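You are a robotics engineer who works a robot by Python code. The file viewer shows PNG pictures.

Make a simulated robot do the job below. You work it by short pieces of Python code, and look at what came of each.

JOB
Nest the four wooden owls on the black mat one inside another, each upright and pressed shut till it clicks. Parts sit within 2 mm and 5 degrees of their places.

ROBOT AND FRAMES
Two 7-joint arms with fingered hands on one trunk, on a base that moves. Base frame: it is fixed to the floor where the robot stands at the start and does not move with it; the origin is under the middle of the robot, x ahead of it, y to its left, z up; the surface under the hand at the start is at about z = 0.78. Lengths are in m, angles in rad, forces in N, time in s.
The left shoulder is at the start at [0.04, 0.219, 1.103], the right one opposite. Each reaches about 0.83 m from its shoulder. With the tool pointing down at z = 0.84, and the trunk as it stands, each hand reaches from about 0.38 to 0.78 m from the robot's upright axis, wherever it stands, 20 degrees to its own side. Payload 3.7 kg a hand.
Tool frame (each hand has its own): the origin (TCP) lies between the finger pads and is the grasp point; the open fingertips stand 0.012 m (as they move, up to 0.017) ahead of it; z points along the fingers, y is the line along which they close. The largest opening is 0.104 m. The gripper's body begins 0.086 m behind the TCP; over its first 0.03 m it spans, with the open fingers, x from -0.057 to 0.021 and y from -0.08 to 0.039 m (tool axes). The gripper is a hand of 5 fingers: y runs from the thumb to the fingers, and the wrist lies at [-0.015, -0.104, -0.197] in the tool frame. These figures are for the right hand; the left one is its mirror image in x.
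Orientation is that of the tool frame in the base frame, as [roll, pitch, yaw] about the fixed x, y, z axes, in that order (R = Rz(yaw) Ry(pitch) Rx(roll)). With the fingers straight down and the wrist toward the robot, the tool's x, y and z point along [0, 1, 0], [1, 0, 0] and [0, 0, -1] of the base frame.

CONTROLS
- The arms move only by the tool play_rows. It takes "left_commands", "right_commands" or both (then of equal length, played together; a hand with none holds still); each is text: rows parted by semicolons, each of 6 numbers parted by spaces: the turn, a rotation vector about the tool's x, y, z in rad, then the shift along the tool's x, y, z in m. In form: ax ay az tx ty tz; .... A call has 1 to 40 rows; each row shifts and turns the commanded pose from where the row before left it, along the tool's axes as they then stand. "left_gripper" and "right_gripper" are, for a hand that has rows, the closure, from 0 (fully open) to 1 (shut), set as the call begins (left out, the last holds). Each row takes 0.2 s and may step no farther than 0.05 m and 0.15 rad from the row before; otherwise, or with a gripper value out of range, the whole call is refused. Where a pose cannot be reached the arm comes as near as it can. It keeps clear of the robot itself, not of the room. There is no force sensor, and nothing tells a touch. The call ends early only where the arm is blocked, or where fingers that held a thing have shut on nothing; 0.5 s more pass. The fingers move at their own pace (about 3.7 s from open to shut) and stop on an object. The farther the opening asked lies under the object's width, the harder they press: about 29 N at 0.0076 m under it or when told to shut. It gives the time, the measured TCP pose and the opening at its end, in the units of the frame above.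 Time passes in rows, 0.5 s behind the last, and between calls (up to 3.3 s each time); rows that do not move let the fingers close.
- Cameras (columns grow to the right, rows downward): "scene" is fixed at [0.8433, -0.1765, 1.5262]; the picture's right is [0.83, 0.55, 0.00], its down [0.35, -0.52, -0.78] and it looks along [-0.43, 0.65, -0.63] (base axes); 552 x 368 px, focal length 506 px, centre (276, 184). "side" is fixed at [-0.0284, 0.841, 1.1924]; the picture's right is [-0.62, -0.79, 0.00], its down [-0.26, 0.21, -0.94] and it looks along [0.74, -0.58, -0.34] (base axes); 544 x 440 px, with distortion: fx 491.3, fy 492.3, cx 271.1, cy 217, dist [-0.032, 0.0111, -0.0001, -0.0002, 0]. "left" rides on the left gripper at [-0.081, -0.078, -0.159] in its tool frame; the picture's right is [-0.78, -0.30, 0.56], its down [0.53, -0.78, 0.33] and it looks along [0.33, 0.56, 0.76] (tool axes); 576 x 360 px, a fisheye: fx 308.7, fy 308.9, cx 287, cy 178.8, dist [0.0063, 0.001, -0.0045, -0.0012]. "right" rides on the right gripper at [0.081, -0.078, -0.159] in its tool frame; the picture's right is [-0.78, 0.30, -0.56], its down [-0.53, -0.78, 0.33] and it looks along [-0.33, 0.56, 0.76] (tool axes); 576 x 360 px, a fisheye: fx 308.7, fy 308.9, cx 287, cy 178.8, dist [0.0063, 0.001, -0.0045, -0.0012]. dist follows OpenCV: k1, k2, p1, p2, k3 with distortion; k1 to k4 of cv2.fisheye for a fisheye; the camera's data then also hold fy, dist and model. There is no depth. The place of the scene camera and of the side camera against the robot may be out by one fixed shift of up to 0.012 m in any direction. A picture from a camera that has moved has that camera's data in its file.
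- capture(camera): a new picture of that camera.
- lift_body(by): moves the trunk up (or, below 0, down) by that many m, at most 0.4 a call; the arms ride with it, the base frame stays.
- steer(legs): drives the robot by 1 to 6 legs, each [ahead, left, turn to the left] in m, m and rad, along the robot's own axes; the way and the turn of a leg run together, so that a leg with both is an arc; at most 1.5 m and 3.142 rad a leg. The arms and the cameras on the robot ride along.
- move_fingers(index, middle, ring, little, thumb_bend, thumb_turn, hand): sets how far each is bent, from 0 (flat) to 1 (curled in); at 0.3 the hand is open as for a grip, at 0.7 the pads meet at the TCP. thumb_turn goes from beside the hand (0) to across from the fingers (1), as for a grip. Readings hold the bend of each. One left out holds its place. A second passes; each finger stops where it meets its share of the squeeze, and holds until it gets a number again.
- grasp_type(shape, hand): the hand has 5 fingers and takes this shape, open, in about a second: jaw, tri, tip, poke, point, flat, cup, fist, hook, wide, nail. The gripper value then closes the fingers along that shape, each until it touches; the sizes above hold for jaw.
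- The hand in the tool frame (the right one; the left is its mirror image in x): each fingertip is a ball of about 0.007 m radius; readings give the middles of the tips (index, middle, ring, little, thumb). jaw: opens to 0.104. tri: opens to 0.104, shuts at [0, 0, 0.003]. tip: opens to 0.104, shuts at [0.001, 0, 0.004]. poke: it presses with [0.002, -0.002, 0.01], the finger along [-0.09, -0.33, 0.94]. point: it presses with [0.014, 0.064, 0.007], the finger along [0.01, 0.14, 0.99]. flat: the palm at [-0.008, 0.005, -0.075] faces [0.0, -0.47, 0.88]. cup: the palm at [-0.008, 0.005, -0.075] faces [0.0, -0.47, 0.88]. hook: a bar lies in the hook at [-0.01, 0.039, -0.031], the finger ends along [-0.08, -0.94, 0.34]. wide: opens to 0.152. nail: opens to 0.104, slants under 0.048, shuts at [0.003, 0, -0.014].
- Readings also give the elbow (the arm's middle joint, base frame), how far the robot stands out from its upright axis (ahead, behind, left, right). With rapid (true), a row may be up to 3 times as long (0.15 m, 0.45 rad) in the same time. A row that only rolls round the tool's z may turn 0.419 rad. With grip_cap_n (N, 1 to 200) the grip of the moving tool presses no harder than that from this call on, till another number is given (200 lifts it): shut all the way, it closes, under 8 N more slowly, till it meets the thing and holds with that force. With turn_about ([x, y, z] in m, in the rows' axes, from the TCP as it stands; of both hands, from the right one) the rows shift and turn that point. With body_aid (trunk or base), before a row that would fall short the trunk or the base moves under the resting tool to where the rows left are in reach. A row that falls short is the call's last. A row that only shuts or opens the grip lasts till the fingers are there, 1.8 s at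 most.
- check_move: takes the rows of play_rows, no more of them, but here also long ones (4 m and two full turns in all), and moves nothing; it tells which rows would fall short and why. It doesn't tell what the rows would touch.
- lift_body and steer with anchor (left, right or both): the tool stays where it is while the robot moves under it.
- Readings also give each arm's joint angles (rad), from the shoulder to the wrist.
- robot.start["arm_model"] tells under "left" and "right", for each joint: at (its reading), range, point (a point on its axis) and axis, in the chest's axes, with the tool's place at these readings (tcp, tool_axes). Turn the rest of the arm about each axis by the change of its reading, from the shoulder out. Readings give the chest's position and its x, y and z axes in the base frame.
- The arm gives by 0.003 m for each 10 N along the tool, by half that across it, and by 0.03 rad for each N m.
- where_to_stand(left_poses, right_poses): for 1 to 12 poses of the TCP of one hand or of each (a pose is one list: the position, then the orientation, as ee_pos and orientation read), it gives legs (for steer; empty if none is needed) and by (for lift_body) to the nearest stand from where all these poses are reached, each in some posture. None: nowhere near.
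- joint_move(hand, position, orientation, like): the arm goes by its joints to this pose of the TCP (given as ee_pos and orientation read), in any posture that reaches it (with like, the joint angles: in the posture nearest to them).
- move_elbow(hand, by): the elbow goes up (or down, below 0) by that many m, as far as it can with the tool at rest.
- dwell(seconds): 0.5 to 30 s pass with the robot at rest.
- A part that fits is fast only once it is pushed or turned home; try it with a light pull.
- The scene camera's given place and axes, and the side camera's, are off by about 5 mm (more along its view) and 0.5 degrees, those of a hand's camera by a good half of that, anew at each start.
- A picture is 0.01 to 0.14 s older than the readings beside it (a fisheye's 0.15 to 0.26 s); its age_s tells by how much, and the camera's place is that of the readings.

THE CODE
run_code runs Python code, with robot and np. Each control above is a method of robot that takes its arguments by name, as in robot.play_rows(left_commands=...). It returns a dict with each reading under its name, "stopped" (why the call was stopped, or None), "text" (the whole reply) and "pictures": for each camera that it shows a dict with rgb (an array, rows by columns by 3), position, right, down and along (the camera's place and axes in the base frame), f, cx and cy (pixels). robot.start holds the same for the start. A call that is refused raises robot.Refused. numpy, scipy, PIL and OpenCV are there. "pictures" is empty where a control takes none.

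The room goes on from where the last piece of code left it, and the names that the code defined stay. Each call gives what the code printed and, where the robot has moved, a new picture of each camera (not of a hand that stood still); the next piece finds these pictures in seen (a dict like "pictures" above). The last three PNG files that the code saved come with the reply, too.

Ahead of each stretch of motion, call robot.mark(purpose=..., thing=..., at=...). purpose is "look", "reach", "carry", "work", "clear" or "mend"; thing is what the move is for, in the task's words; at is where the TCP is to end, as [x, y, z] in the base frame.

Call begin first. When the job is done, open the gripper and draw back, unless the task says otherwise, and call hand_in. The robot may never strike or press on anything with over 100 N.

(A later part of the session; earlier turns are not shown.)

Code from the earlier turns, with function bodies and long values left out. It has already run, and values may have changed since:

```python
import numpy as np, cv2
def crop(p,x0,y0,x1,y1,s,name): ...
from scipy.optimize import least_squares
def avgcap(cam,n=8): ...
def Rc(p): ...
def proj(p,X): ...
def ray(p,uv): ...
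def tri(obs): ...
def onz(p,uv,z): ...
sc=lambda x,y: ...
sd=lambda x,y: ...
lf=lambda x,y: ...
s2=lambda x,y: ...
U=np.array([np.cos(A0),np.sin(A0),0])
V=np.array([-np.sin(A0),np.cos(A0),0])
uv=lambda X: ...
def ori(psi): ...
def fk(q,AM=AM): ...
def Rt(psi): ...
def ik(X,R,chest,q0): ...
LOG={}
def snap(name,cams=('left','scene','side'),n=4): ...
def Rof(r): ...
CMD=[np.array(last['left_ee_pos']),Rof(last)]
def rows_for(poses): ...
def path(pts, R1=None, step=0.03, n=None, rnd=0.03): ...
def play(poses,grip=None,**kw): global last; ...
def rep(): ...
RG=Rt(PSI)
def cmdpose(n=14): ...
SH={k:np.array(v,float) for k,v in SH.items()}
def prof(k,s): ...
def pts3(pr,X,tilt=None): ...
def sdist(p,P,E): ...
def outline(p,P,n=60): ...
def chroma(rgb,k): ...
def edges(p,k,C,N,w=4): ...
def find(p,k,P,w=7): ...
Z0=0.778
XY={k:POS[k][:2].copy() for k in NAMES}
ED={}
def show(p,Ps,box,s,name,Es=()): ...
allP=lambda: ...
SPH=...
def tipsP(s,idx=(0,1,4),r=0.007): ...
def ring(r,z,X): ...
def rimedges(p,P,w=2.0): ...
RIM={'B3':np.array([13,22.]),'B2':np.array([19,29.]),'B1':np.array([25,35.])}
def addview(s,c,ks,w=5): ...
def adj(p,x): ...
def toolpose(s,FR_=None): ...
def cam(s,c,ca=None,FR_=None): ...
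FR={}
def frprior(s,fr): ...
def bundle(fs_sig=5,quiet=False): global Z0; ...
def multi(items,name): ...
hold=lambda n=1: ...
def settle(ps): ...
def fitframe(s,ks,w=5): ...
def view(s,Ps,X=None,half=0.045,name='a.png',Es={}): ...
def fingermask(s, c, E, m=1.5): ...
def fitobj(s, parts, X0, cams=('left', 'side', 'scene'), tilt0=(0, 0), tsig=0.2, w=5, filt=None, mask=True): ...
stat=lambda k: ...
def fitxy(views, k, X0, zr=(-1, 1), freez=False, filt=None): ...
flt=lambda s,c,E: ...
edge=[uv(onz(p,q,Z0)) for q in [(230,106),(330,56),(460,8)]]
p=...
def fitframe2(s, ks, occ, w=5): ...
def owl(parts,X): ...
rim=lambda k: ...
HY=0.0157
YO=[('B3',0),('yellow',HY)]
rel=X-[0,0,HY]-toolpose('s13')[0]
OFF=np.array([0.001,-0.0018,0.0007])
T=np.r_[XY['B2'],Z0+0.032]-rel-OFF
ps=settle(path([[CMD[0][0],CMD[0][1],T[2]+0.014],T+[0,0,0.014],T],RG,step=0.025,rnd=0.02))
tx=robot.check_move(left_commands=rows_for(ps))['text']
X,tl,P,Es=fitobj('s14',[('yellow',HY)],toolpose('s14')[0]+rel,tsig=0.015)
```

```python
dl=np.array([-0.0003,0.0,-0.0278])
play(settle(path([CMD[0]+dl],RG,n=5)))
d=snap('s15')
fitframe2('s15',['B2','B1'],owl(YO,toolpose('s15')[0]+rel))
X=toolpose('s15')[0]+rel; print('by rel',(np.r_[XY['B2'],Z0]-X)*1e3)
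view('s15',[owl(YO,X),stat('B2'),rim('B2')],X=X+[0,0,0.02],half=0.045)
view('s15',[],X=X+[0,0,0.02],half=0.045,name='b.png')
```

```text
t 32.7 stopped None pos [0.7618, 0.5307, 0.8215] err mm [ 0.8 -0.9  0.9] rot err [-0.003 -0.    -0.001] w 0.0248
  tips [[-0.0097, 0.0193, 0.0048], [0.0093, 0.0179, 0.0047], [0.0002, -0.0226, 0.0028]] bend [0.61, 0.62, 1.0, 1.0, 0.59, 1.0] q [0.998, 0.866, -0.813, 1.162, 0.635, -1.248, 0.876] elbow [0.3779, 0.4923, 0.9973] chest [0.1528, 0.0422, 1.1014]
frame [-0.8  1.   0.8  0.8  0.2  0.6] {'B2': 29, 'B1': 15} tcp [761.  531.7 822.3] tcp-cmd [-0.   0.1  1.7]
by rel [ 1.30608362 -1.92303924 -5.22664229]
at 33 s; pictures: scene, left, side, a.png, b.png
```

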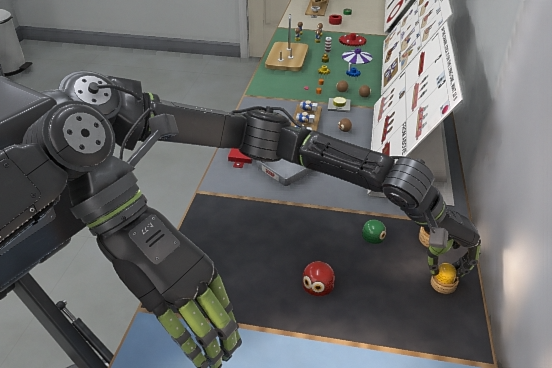

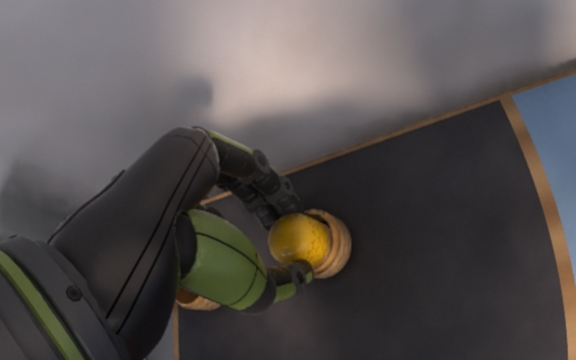

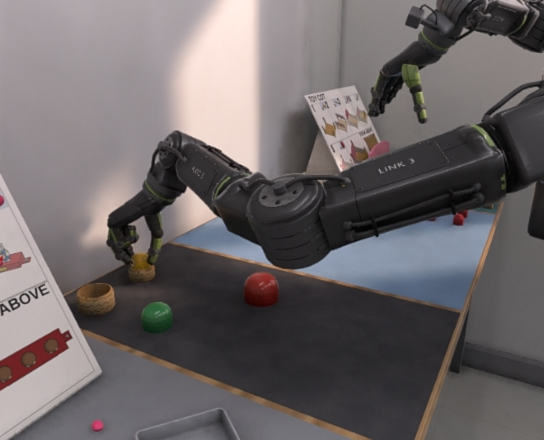

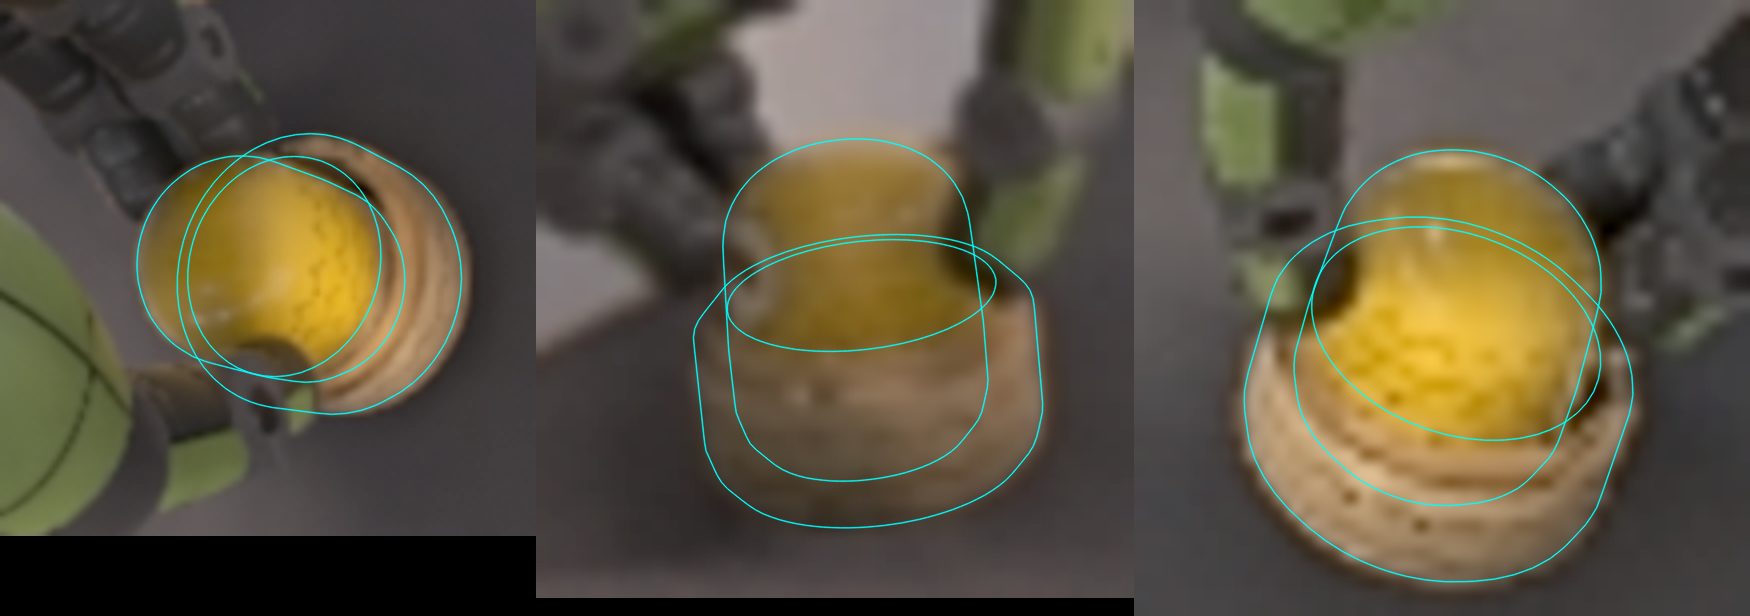

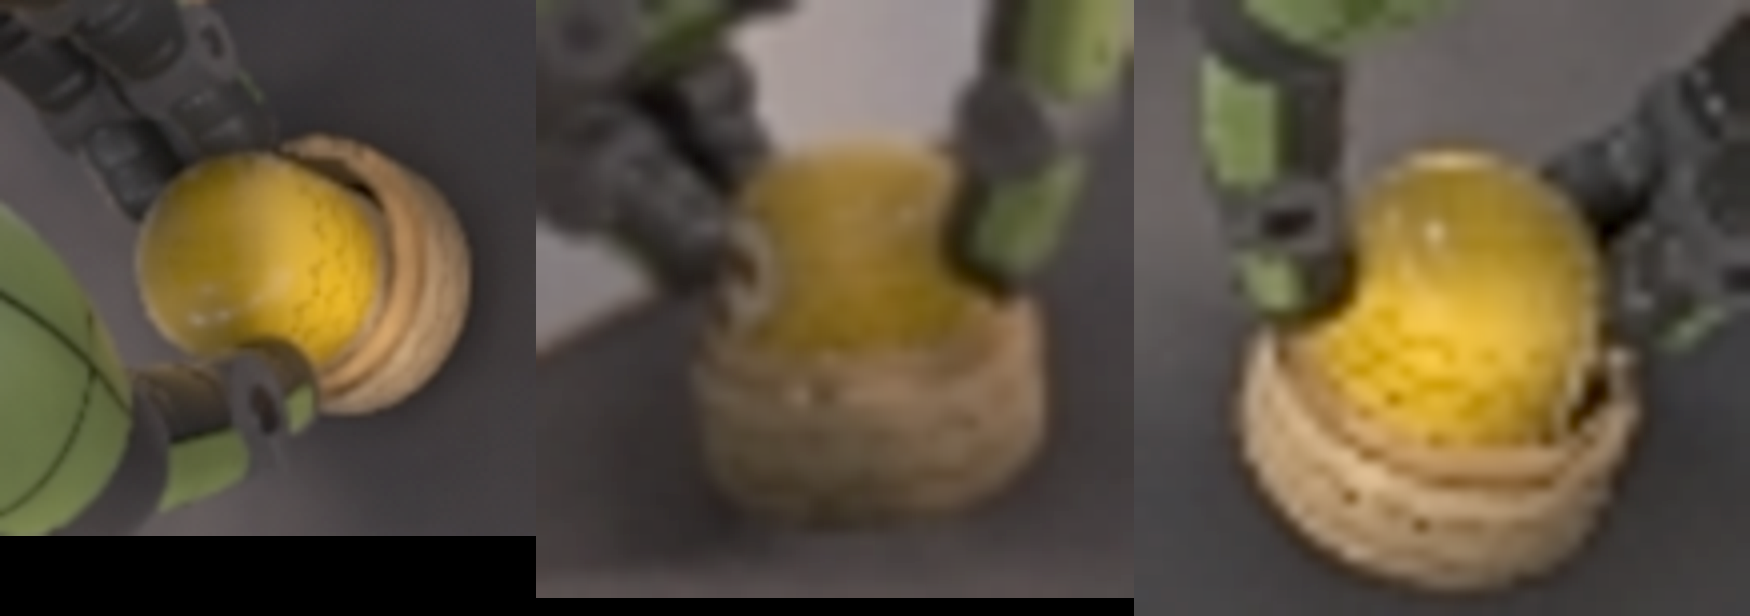

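```python
play([(CMD[0]+[0.0005,-0.0005,-0.0008],RG)])
robot.mark(purpose="clear",thing="shut yellow owl",at=[float(CMD[0][0]),float(CMD[0][1]),0.865])
play(hold(),grip=0.64)
G=np.r_[XY['green'],Z0+0.021]-OFF
robot.mark(purpose="reach",thing="green owl's top",at=[float(v) for v in G])
play(settle(path([CMD[0]+[0,0,0.045],[G[0],G[1],0.865],G+[0,0,0.024]],RG,step=0.035,rnd=0.022)),grip=0.40)
d=snap('s16'); fitframe('s16',['green','red','B1'])
print('to go',(np.r_[XY['green'],Z0+0.021]-toolpose('s16')[0])*1e3)
vs=[('s16',c) for c in ('left','side','scene')]
b1=fitxy(vs,'B2',np.r_[XY['B2'],Z0],(-1,0.023))
yl=fitxy(vs,'yellow',np.r_[XY['B2'],Z0+0.004+HY],(0.012,1),True)
view('s16',[stat('green')]+tipsP('s16'),half=0.055)
view('s16',[pts3(prof('B2',SH['B2']),b1),pts3(prof('yellow',SH['yellow']),yl)],X=np.r_[XY['B2'],Z0+0.02],half=0.04,name='b.png')
```

```text
t 33.2 stopped None pos [0.762, 0.5307, 0.82] err mm [ 0.5 -0.4  0.2] rot err [-0.003 -0.    -0.001] w 0.0248
  tips [[-0.0097, 0.0193, 0.0048], [0.0093, 0.0179, 0.0047], [0.0002, -0.0226, 0.0028]] bend [0.61, 0.62, 1.0, 1.0, 0.59, 1.0] q [0.998, 0.862, -0.813, 1.159, 0.634, -1.246, 0.876] elbow [0.3797, 0.4918, 0.997] chest [0.1527, 0.0421, 1.1014]
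t 34.5 stopped None pos [0.762, 0.5307, 0.8202] err mm [ 0.5 -0.4  0.4] rot err [-0.003 -0.    -0.001] w 0.0375
  tips [[-0.009, 0.0243, 0.0046], [0.0094, 0.0265, 0.0035], [0.0, -0.0273, 0.0027]] bend [0.56, 0.55, 0.97, 0.97, 0.56, 1.0] q [0.998, 0.862, -0.813, 1.159, 0.634, -1.246, 0.876] elbow [0.3797, 0.4918, 0.997] chest [0.1527, 0.0421, 1.1014]
t 36.9 stopped None pos [0.5986, 0.5777, 0.8251] err mm [ 3.3 -2.6 -1.6] rot err [-0.004  0.001 -0.001] w 0.0614
  tips [[-0.0099, 0.0375, 0.0046], [0.0089, 0.038, 0.0041], [0.0001, -0.0394, 0.003]] bend [0.46, 0.46, 0.95, 0.96, 0.46, 1.0] q [0.588, 1.489, -0.782, 1.773, 0.867, -1.07, 1.162] elbow [0.2215, 0.575, 1.0778] chest [0.1508, 0.0436, 1.102]
frame [-1.7 -0.5  0.6  0.5 -0.3 -0. ] tcp [596.9 577.2 825.7] tcp-cmd [ 1.6 -3.1 -1. ]
to go [ -0.59815733   1.30380492 -22.26659933]
B2 [('s16', 'left'), ('s16', 'side'), ('s16', 'scene')] [761.2 529.4 782.4] d [-0.3  0.  -0. ] [63, 19, 65]
yellow [('s16', 'left'), ('s16', 'side'), ('s16', 'scene')] [760.9 529.2 801.9] d [-0.6 -0.2 -0.2] [47, 4, 41]
at 37 s; pictures: scene, left, side, a.png, b.png
```

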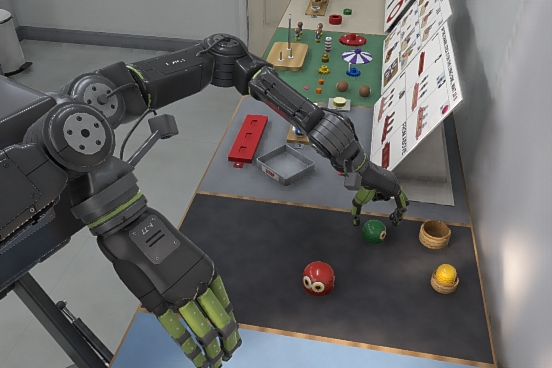

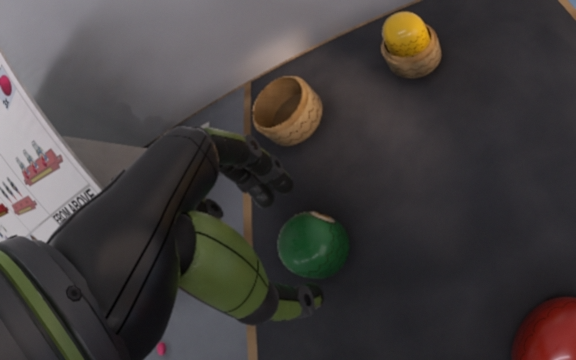

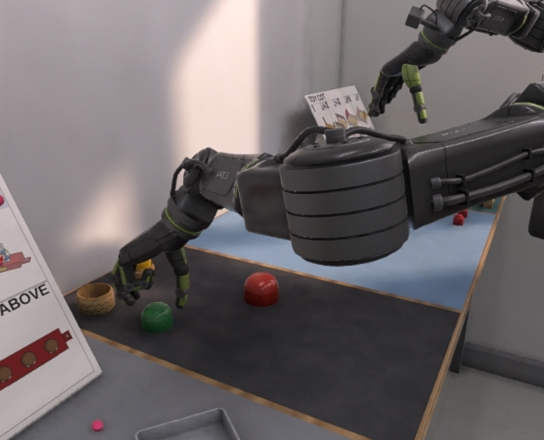

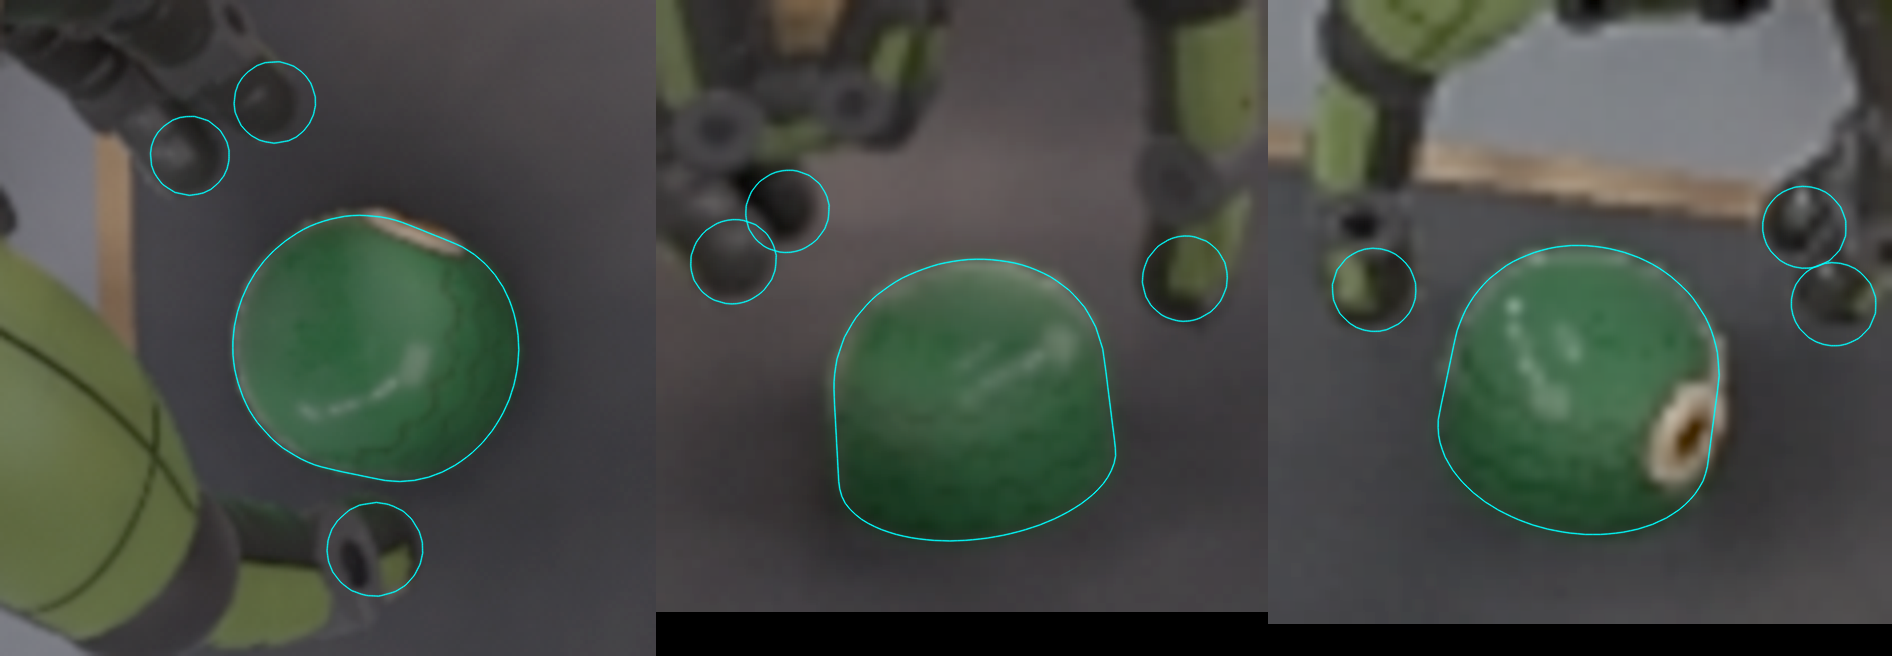

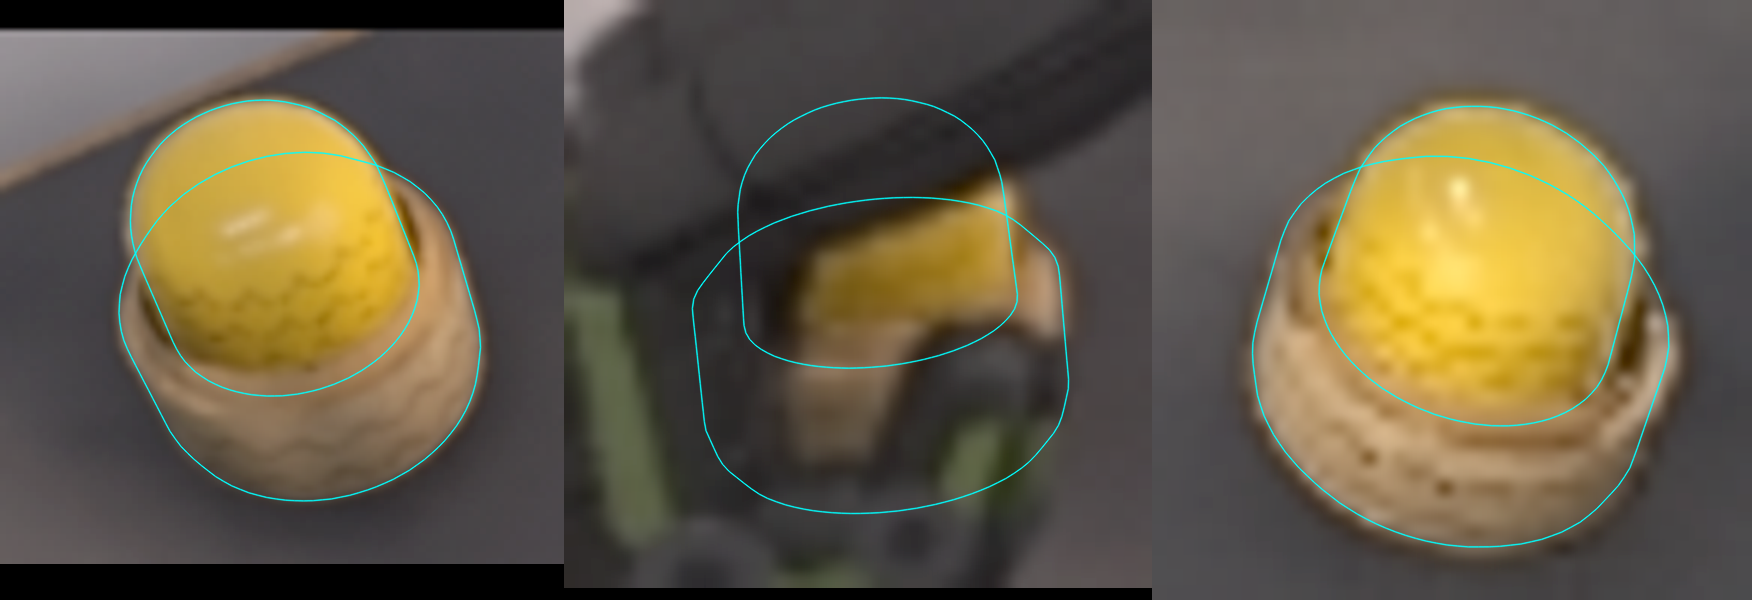

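```python
XY['B2']=b1[:2]
play(path([CMD[0]+[-0.0004,0.0011,-0.0228]],RG,n=3))
play(hold(),grip=1.0,grip_cap_n=18)
d=snap('s17'); fitframe('s17',['red','B1'])
X,tl,P,Es=fitobj('s17',[('green',0)],np.r_[XY['green'],Z0],tsig=0.04)
rel=X-toolpose('s17')[0]; print('rel',rel*1e3)
view('s17',[P]+tipsP('s17'),half=0.045,Es=Es)
```

```text
t 37.9 stopped None pos [0.5955, 0.5787, 0.8027] err mm [ 0.6 -2.7 -1.2] rot err [-0.003 -0.    -0.001] w 0.0614
  tips [[-0.0099, 0.0375, 0.0046], [0.0089, 0.038, 0.0041], [0.0001, -0.0394, 0.003]] bend [0.46, 0.46, 0.95, 0.96, 0.46, 1.0] q [0.553, 1.473, -0.805, 1.752, 0.827, -1.021, 1.194] elbow [0.2237, 0.5756, 1.0701] chest [0.1508, 0.0436, 1.102]
t 39.6 stopped None pos [0.5946, 0.5801, 0.8038] err mm [-0.3 -1.3 -0.1] rot err [-0.003 -0.    -0.001] w 0.0376
  tips [[-0.0094, 0.0248, 0.004], [0.0091, 0.0242, 0.0047], [0.0003, -0.0282, 0.0029]] bend [0.56, 0.57, 0.99, 0.99, 0.55, 1.0] q [0.553, 1.473, -0.805, 1.751, 0.829, -1.019, 1.192] elbow [0.2237, 0.5756, 1.0701] chest [0.1507, 0.0435, 1.102]
frame [ 0.7 -0.5  0.1  0.5 -0.5 -0.4] tcp [595.3 579.6 803.9] tcp-cmd [ 0.4 -1.8  0. ]
['green'] base [595.6 577.8 782.2] over mat -0.3 tilt deg [ 0.4 -0.7] sig [0.27 0.31 0.24] [1.4 1.2] {'left': 46, 'side': 48, 'scene': 53} cost 14.3
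rel [  0.33967192  -1.77201223 -21.77899844]
at 40 s; pictures: scene, left, side, a.png
```

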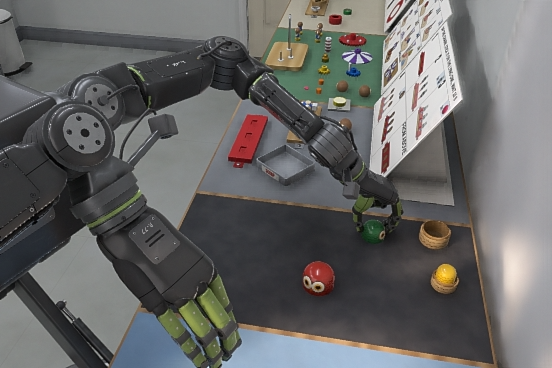

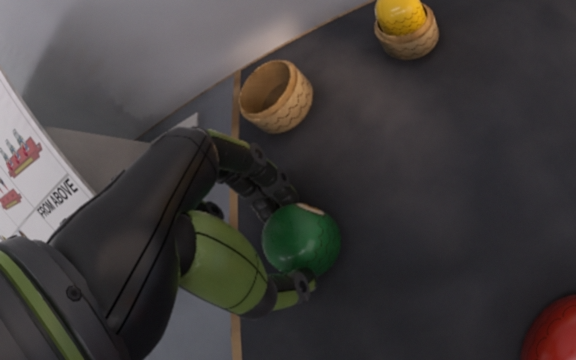

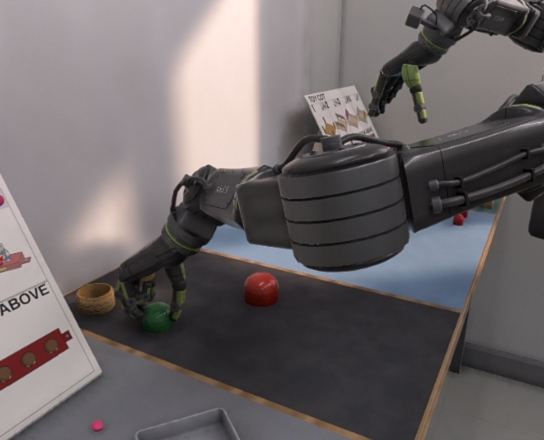

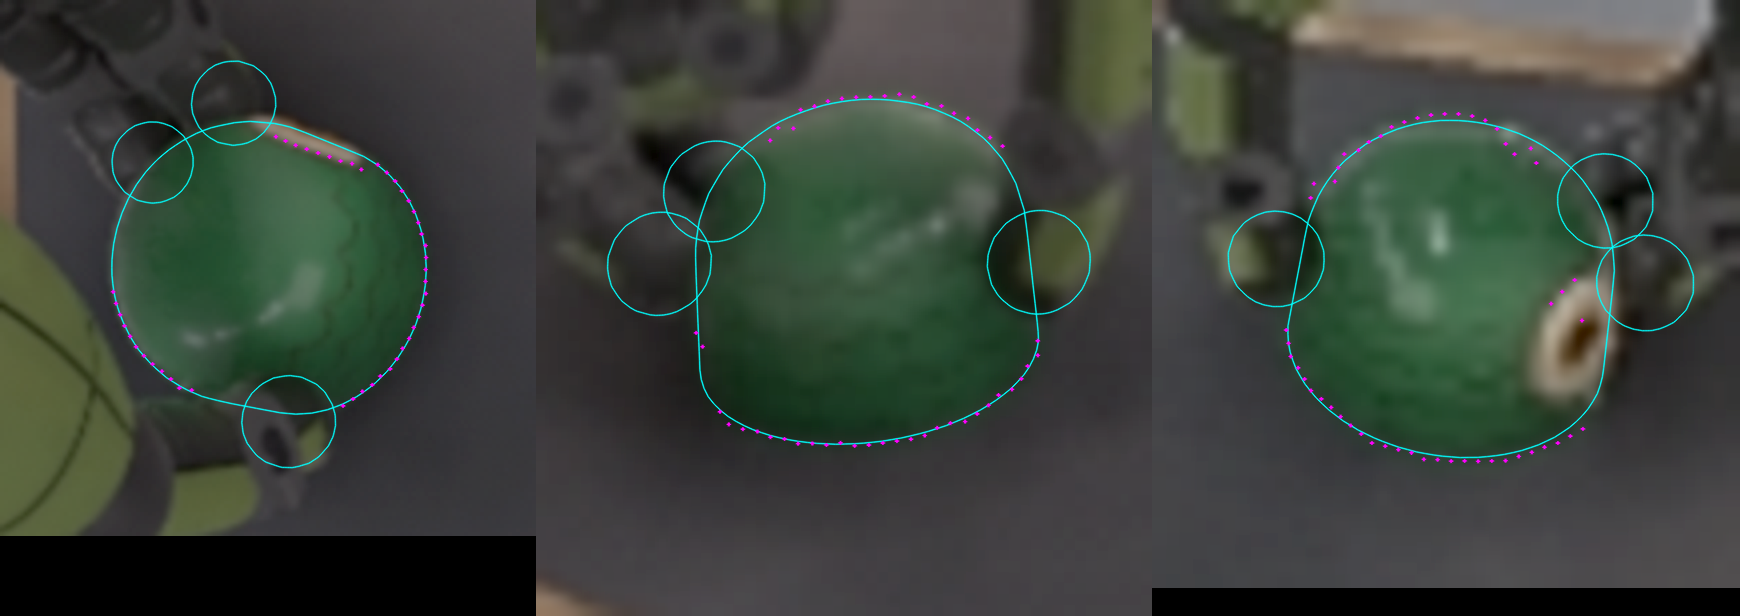

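```python
OFF=np.array([0.001,-0.0013,0.0005])
T=np.r_[XY['B2'],Z0+0.051]-rel-OFF
robot.mark(purpose="carry",thing="green owl's top",at=[float(T[0]),float(T[1]),float(T[2]-0.025)])
play(settle(path([[CMD[0][0],CMD[0][1],T[2]+0.018],T+[0,0,0.018],T],RG,step=0.03,rnd=0.03)))
d=snap('s18')
fitframe2('s18',['B2','B1'],np.vstack([owl([('green',0)],toolpose('s18')[0]+rel),owl([('yellow',0)],yl)]))
X,tl,P,Es=fitobj('s18',[('green',0)],toolpose('s18')[0]+rel,tsig=0.04)
print('to go',(np.r_[XY['B2'],Z0]-X)*1e3,'by rel',(np.r_[XY['B2'],Z0]-toolpose('s18')[0]-rel)*1e3)
view('s18',[P,stat('B2')],X=X-[0,0,0.008],half=0.06,Es=Es)
```

```text
t 42.3 stopped None pos [0.76, 0.5301, 0.8548] err mm [ 0.1 -2.3  0.1] rot err [-0.004  0.001 -0.001] w 0.0347
  tips [[-0.0094, 0.0248, 0.004], [0.0094, 0.0232, 0.0039], [0.0003, -0.0282, 0.0029]] bend [0.56, 0.58, 1.0, 1.0, 0.55, 1.0] q [1.033, 0.878, -0.784, 1.201, 0.644, -1.323, 0.853] elbow [0.3781, 0.4931, 1.004] chest [0.1526, 0.0421, 1.103]
frame [-0.8  0.7 -0.1  1.   0.1 -0. ] {'B2': 28, 'B1': 18} tcp [759.2 530.8 854.7] tcp-cmd [-0.7 -1.6 -0. ]
['green'] base [759.1 530.1 830.5] over mat 48.1 tilt deg [0.8 3.3] sig [0.3  0.32 0.28] [1.5 1.1] {'left': 54, 'side': 56, 'scene': 57} cost 25.3
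to go [  2.15050864  -0.67467538 -48.09924305] by rel [  1.71893962   0.31170451 -50.49060917]
at 42 s; pictures: scene, left, side, a.png
```

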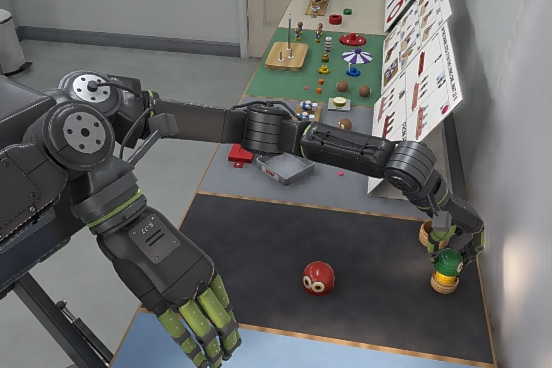

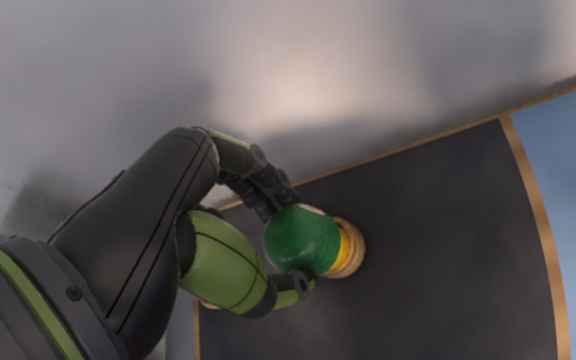

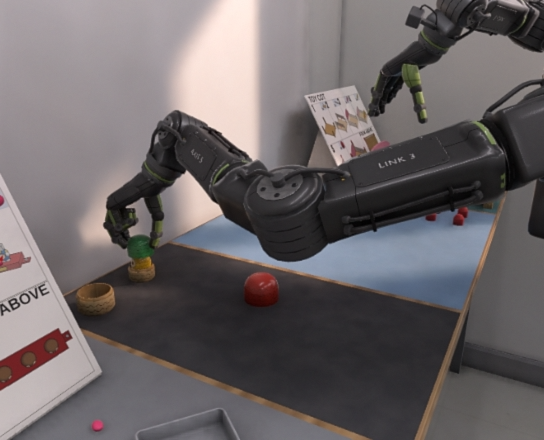

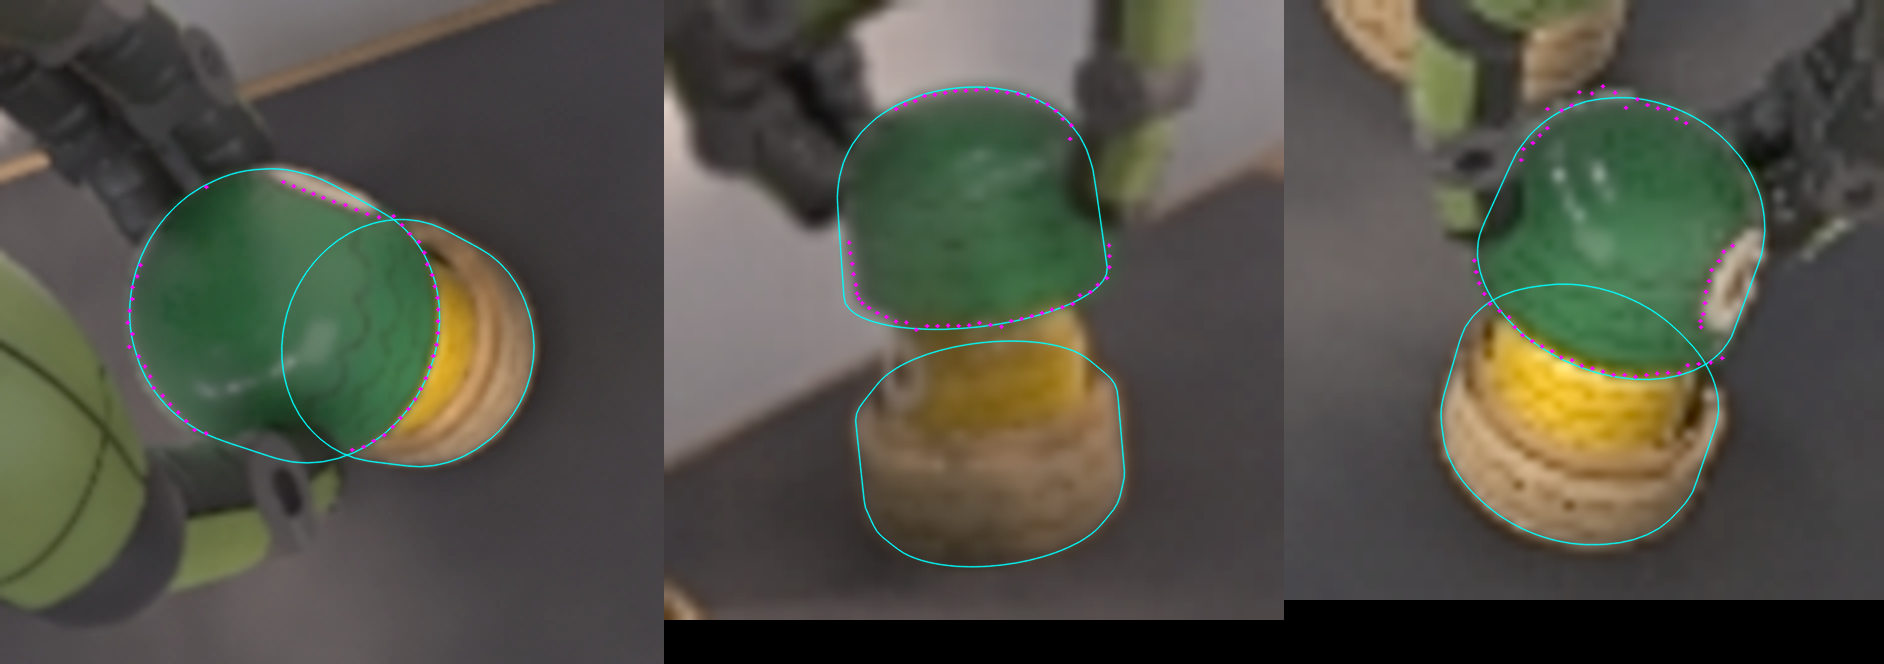

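```python
d=snap('s18',n=10)
t17,R17=toolpose('s17');t18,R18=toolpose('s18')
P17=owl([('green',0)],t17+rel)
multi([(cam('s17','left'),[P17],(245,180,355,305),7),(cam('s18','left'),[(P17-t17)@R17@R18.T+t18],(245,180,355,305),7)],'a.png')
def noeye(c,E):
    if c=='left': return E[~((E[:,0]>292)&(E[:,0]<327)&(E[:,1]<220))]
    if c=='scene': return E[~((E[:,0]>456)&(E[:,1]>260)&(E[:,1]<274))]
    return E
X,tl,P,Es=fitobj('s18',[('green',0)],X,tsig=0.1,filt=noeye,tilt0=tl)
print('to go',(np.r_[XY['B2'],Z0]-X)*1e3)
view('s18',[P],X=X+[0,0,0.012],half=0.04,Es=Es,name='b.png')
view('s18',[],X=X+[0,0,0.012],half=0.04,name='c.png')
```

```text
['green'] base [759.1 530.2 830.5] over mat 48.1 tilt deg [1.7 3.7] sig [0.33 0.36 0.29] [1.8 1.3] {'left': 44, 'side': 54, 'scene': 46} cost 13.5
to go [  2.10152722  -0.81632317 -48.10592093]
at 42 s; pictures: a.png, b.png, c.png
```

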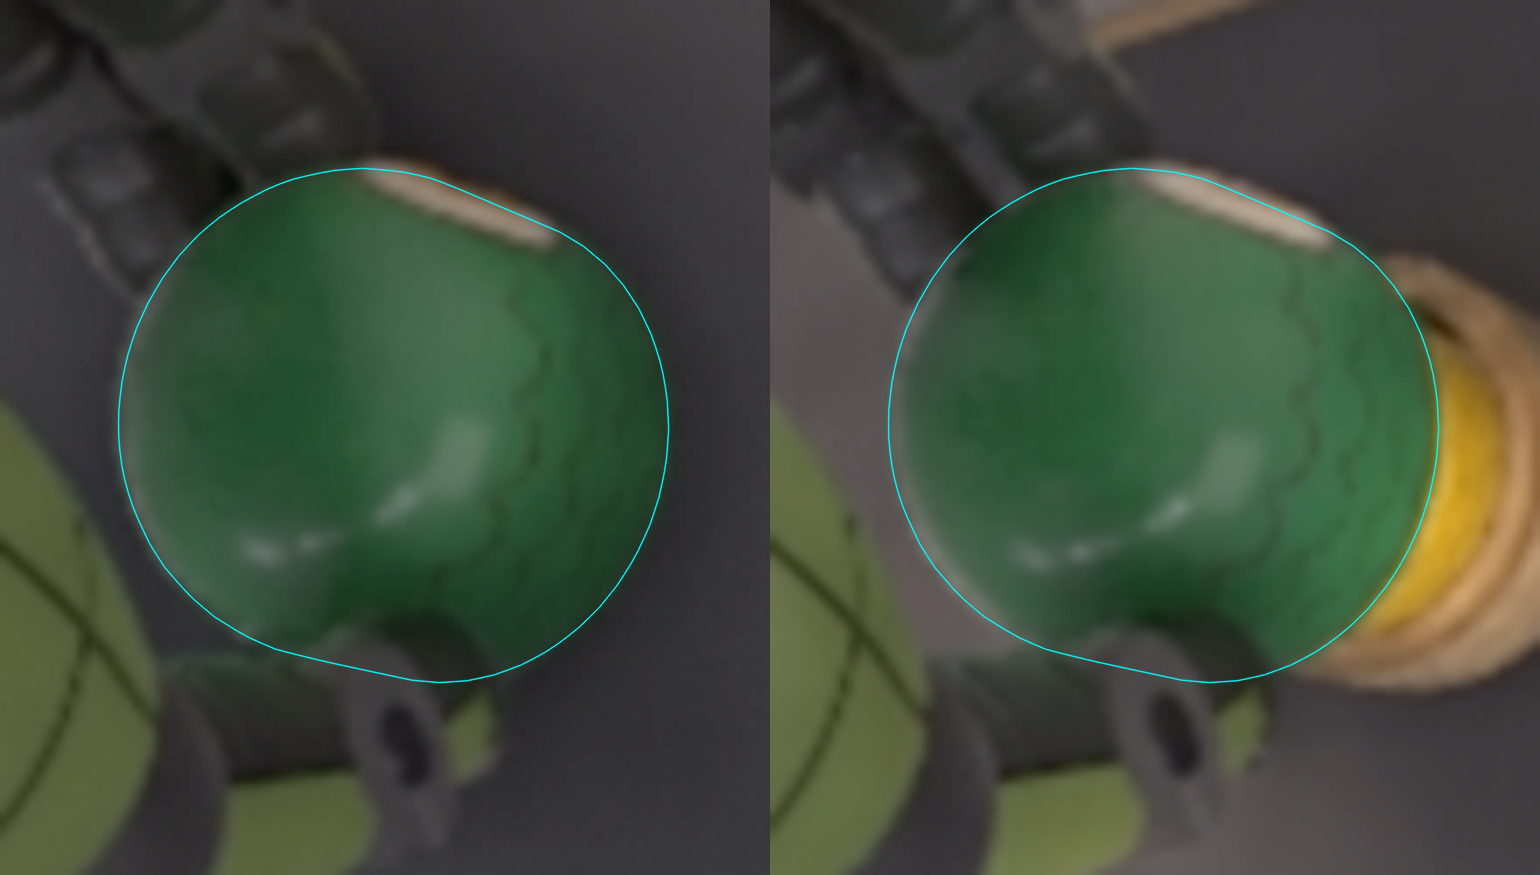

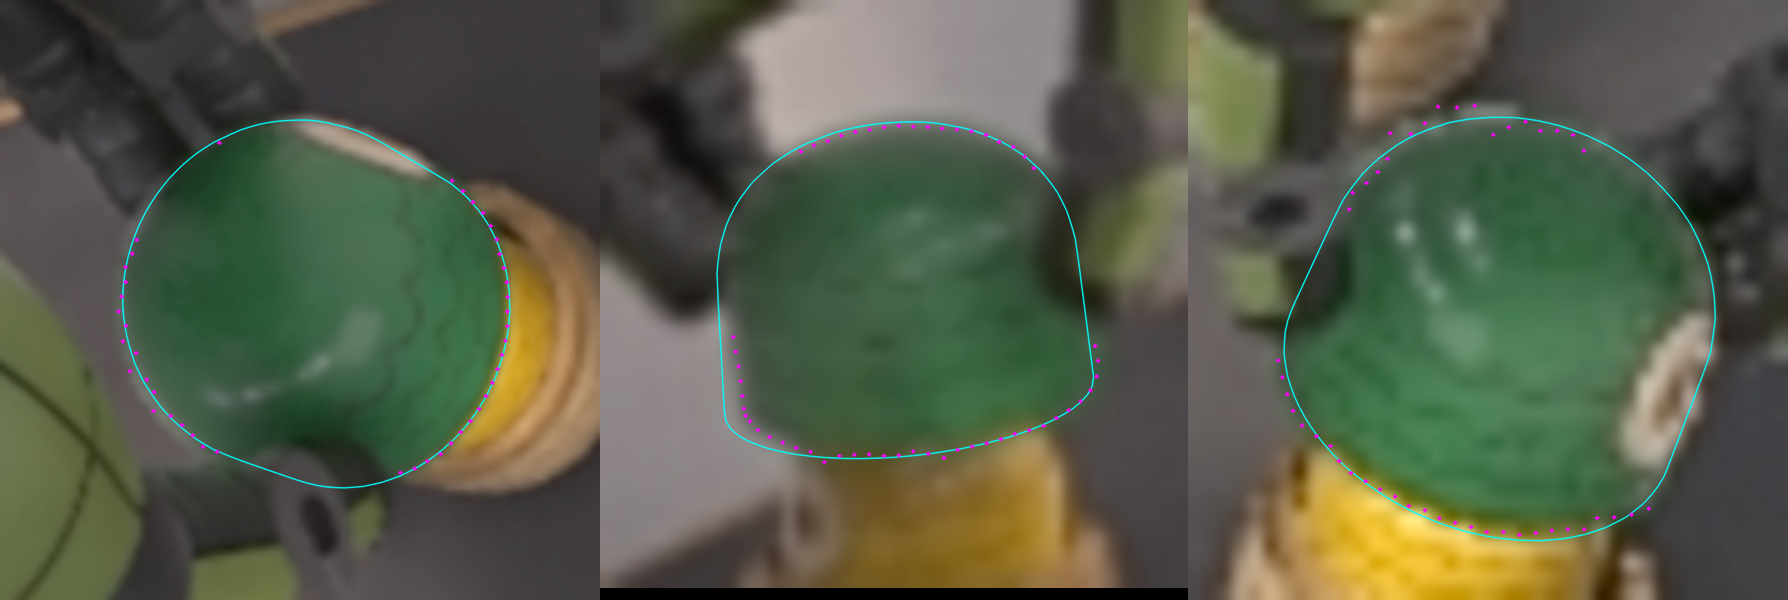

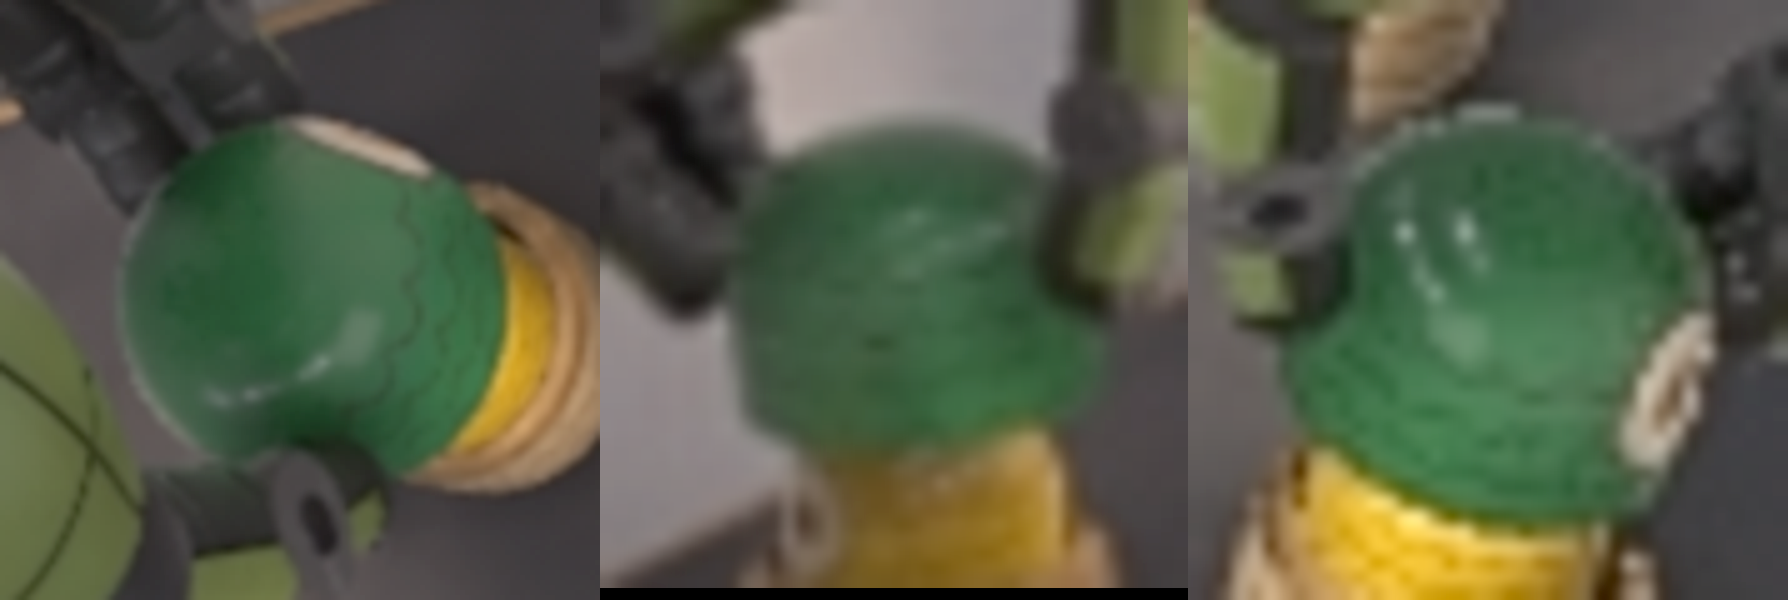

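```python
dl=np.array([0.002,-0.0006,-0.020])
play(settle(path([CMD[0]+[dl[0],dl[1],-0.006],CMD[0]+dl],RG,n=4)))
d=snap('s19')
rel=np.array([0.2,-1.5,-22.8])*1e-3
fitframe2('s19',['B2','B1'],owl([('green',0)],toolpose('s19')[0]+rel))
X,tl,P,Es=fitobj('s19',[('green',0)],toolpose('s19')[0]+rel,tsig=0.02,filt=lambda c,E:noeye(c,E) if c=='left' else E)
print('to go',(np.r_[XY['B2'],Z0]-X)*1e3,'by rel',(np.r_[XY['B2'],Z0]-toolpose('s19')[0]-rel)*1e3)
view('s19',[P,stat('B2')],X=X,half=0.05,Es=Es)
view('s19',[],X=X,half=0.05,name='b.png')
```

```text
t 43.7 stopped None pos [0.7624, 0.5293, 0.8346] err mm [ 0.5 -2.5 -0.1] rot err [-0.003 -0.    -0.001] w 0.0347
  tips [[-0.0094, 0.0248, 0.004], [0.0094, 0.0232, 0.0039], [0.0003, -0.0282, 0.0029]] bend [0.56, 0.58, 1.0, 1.0, 0.55, 1.0] q [1.005, 0.86, -0.787, 1.173, 0.628, -1.279, 0.862] elbow [0.3816, 0.4906, 1.0001] chest [0.1527, 0.0419, 1.103]
frame [-0.9  0.  -0.2  0.4  0.3  0.1] {'B2': 23, 'B1': 18} tcp [761.5 529.3 834.4] tcp-cmd [-0.4 -2.5 -0.3]
['green'] base [761.7 528.  810.4] over mat 28.0 tilt deg [0.2 1.4] sig [0.24 0.29 0.29] [1.  0.9] {'left': 42, 'side': 54, 'scene': 56} cost 21.6
to go [ -0.49270082   1.37262728 -27.95908694] by rel [ -0.41797996   1.53458106 -29.15571162]
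at 44 s; pictures: scene, left, side, a.png, b.png
```

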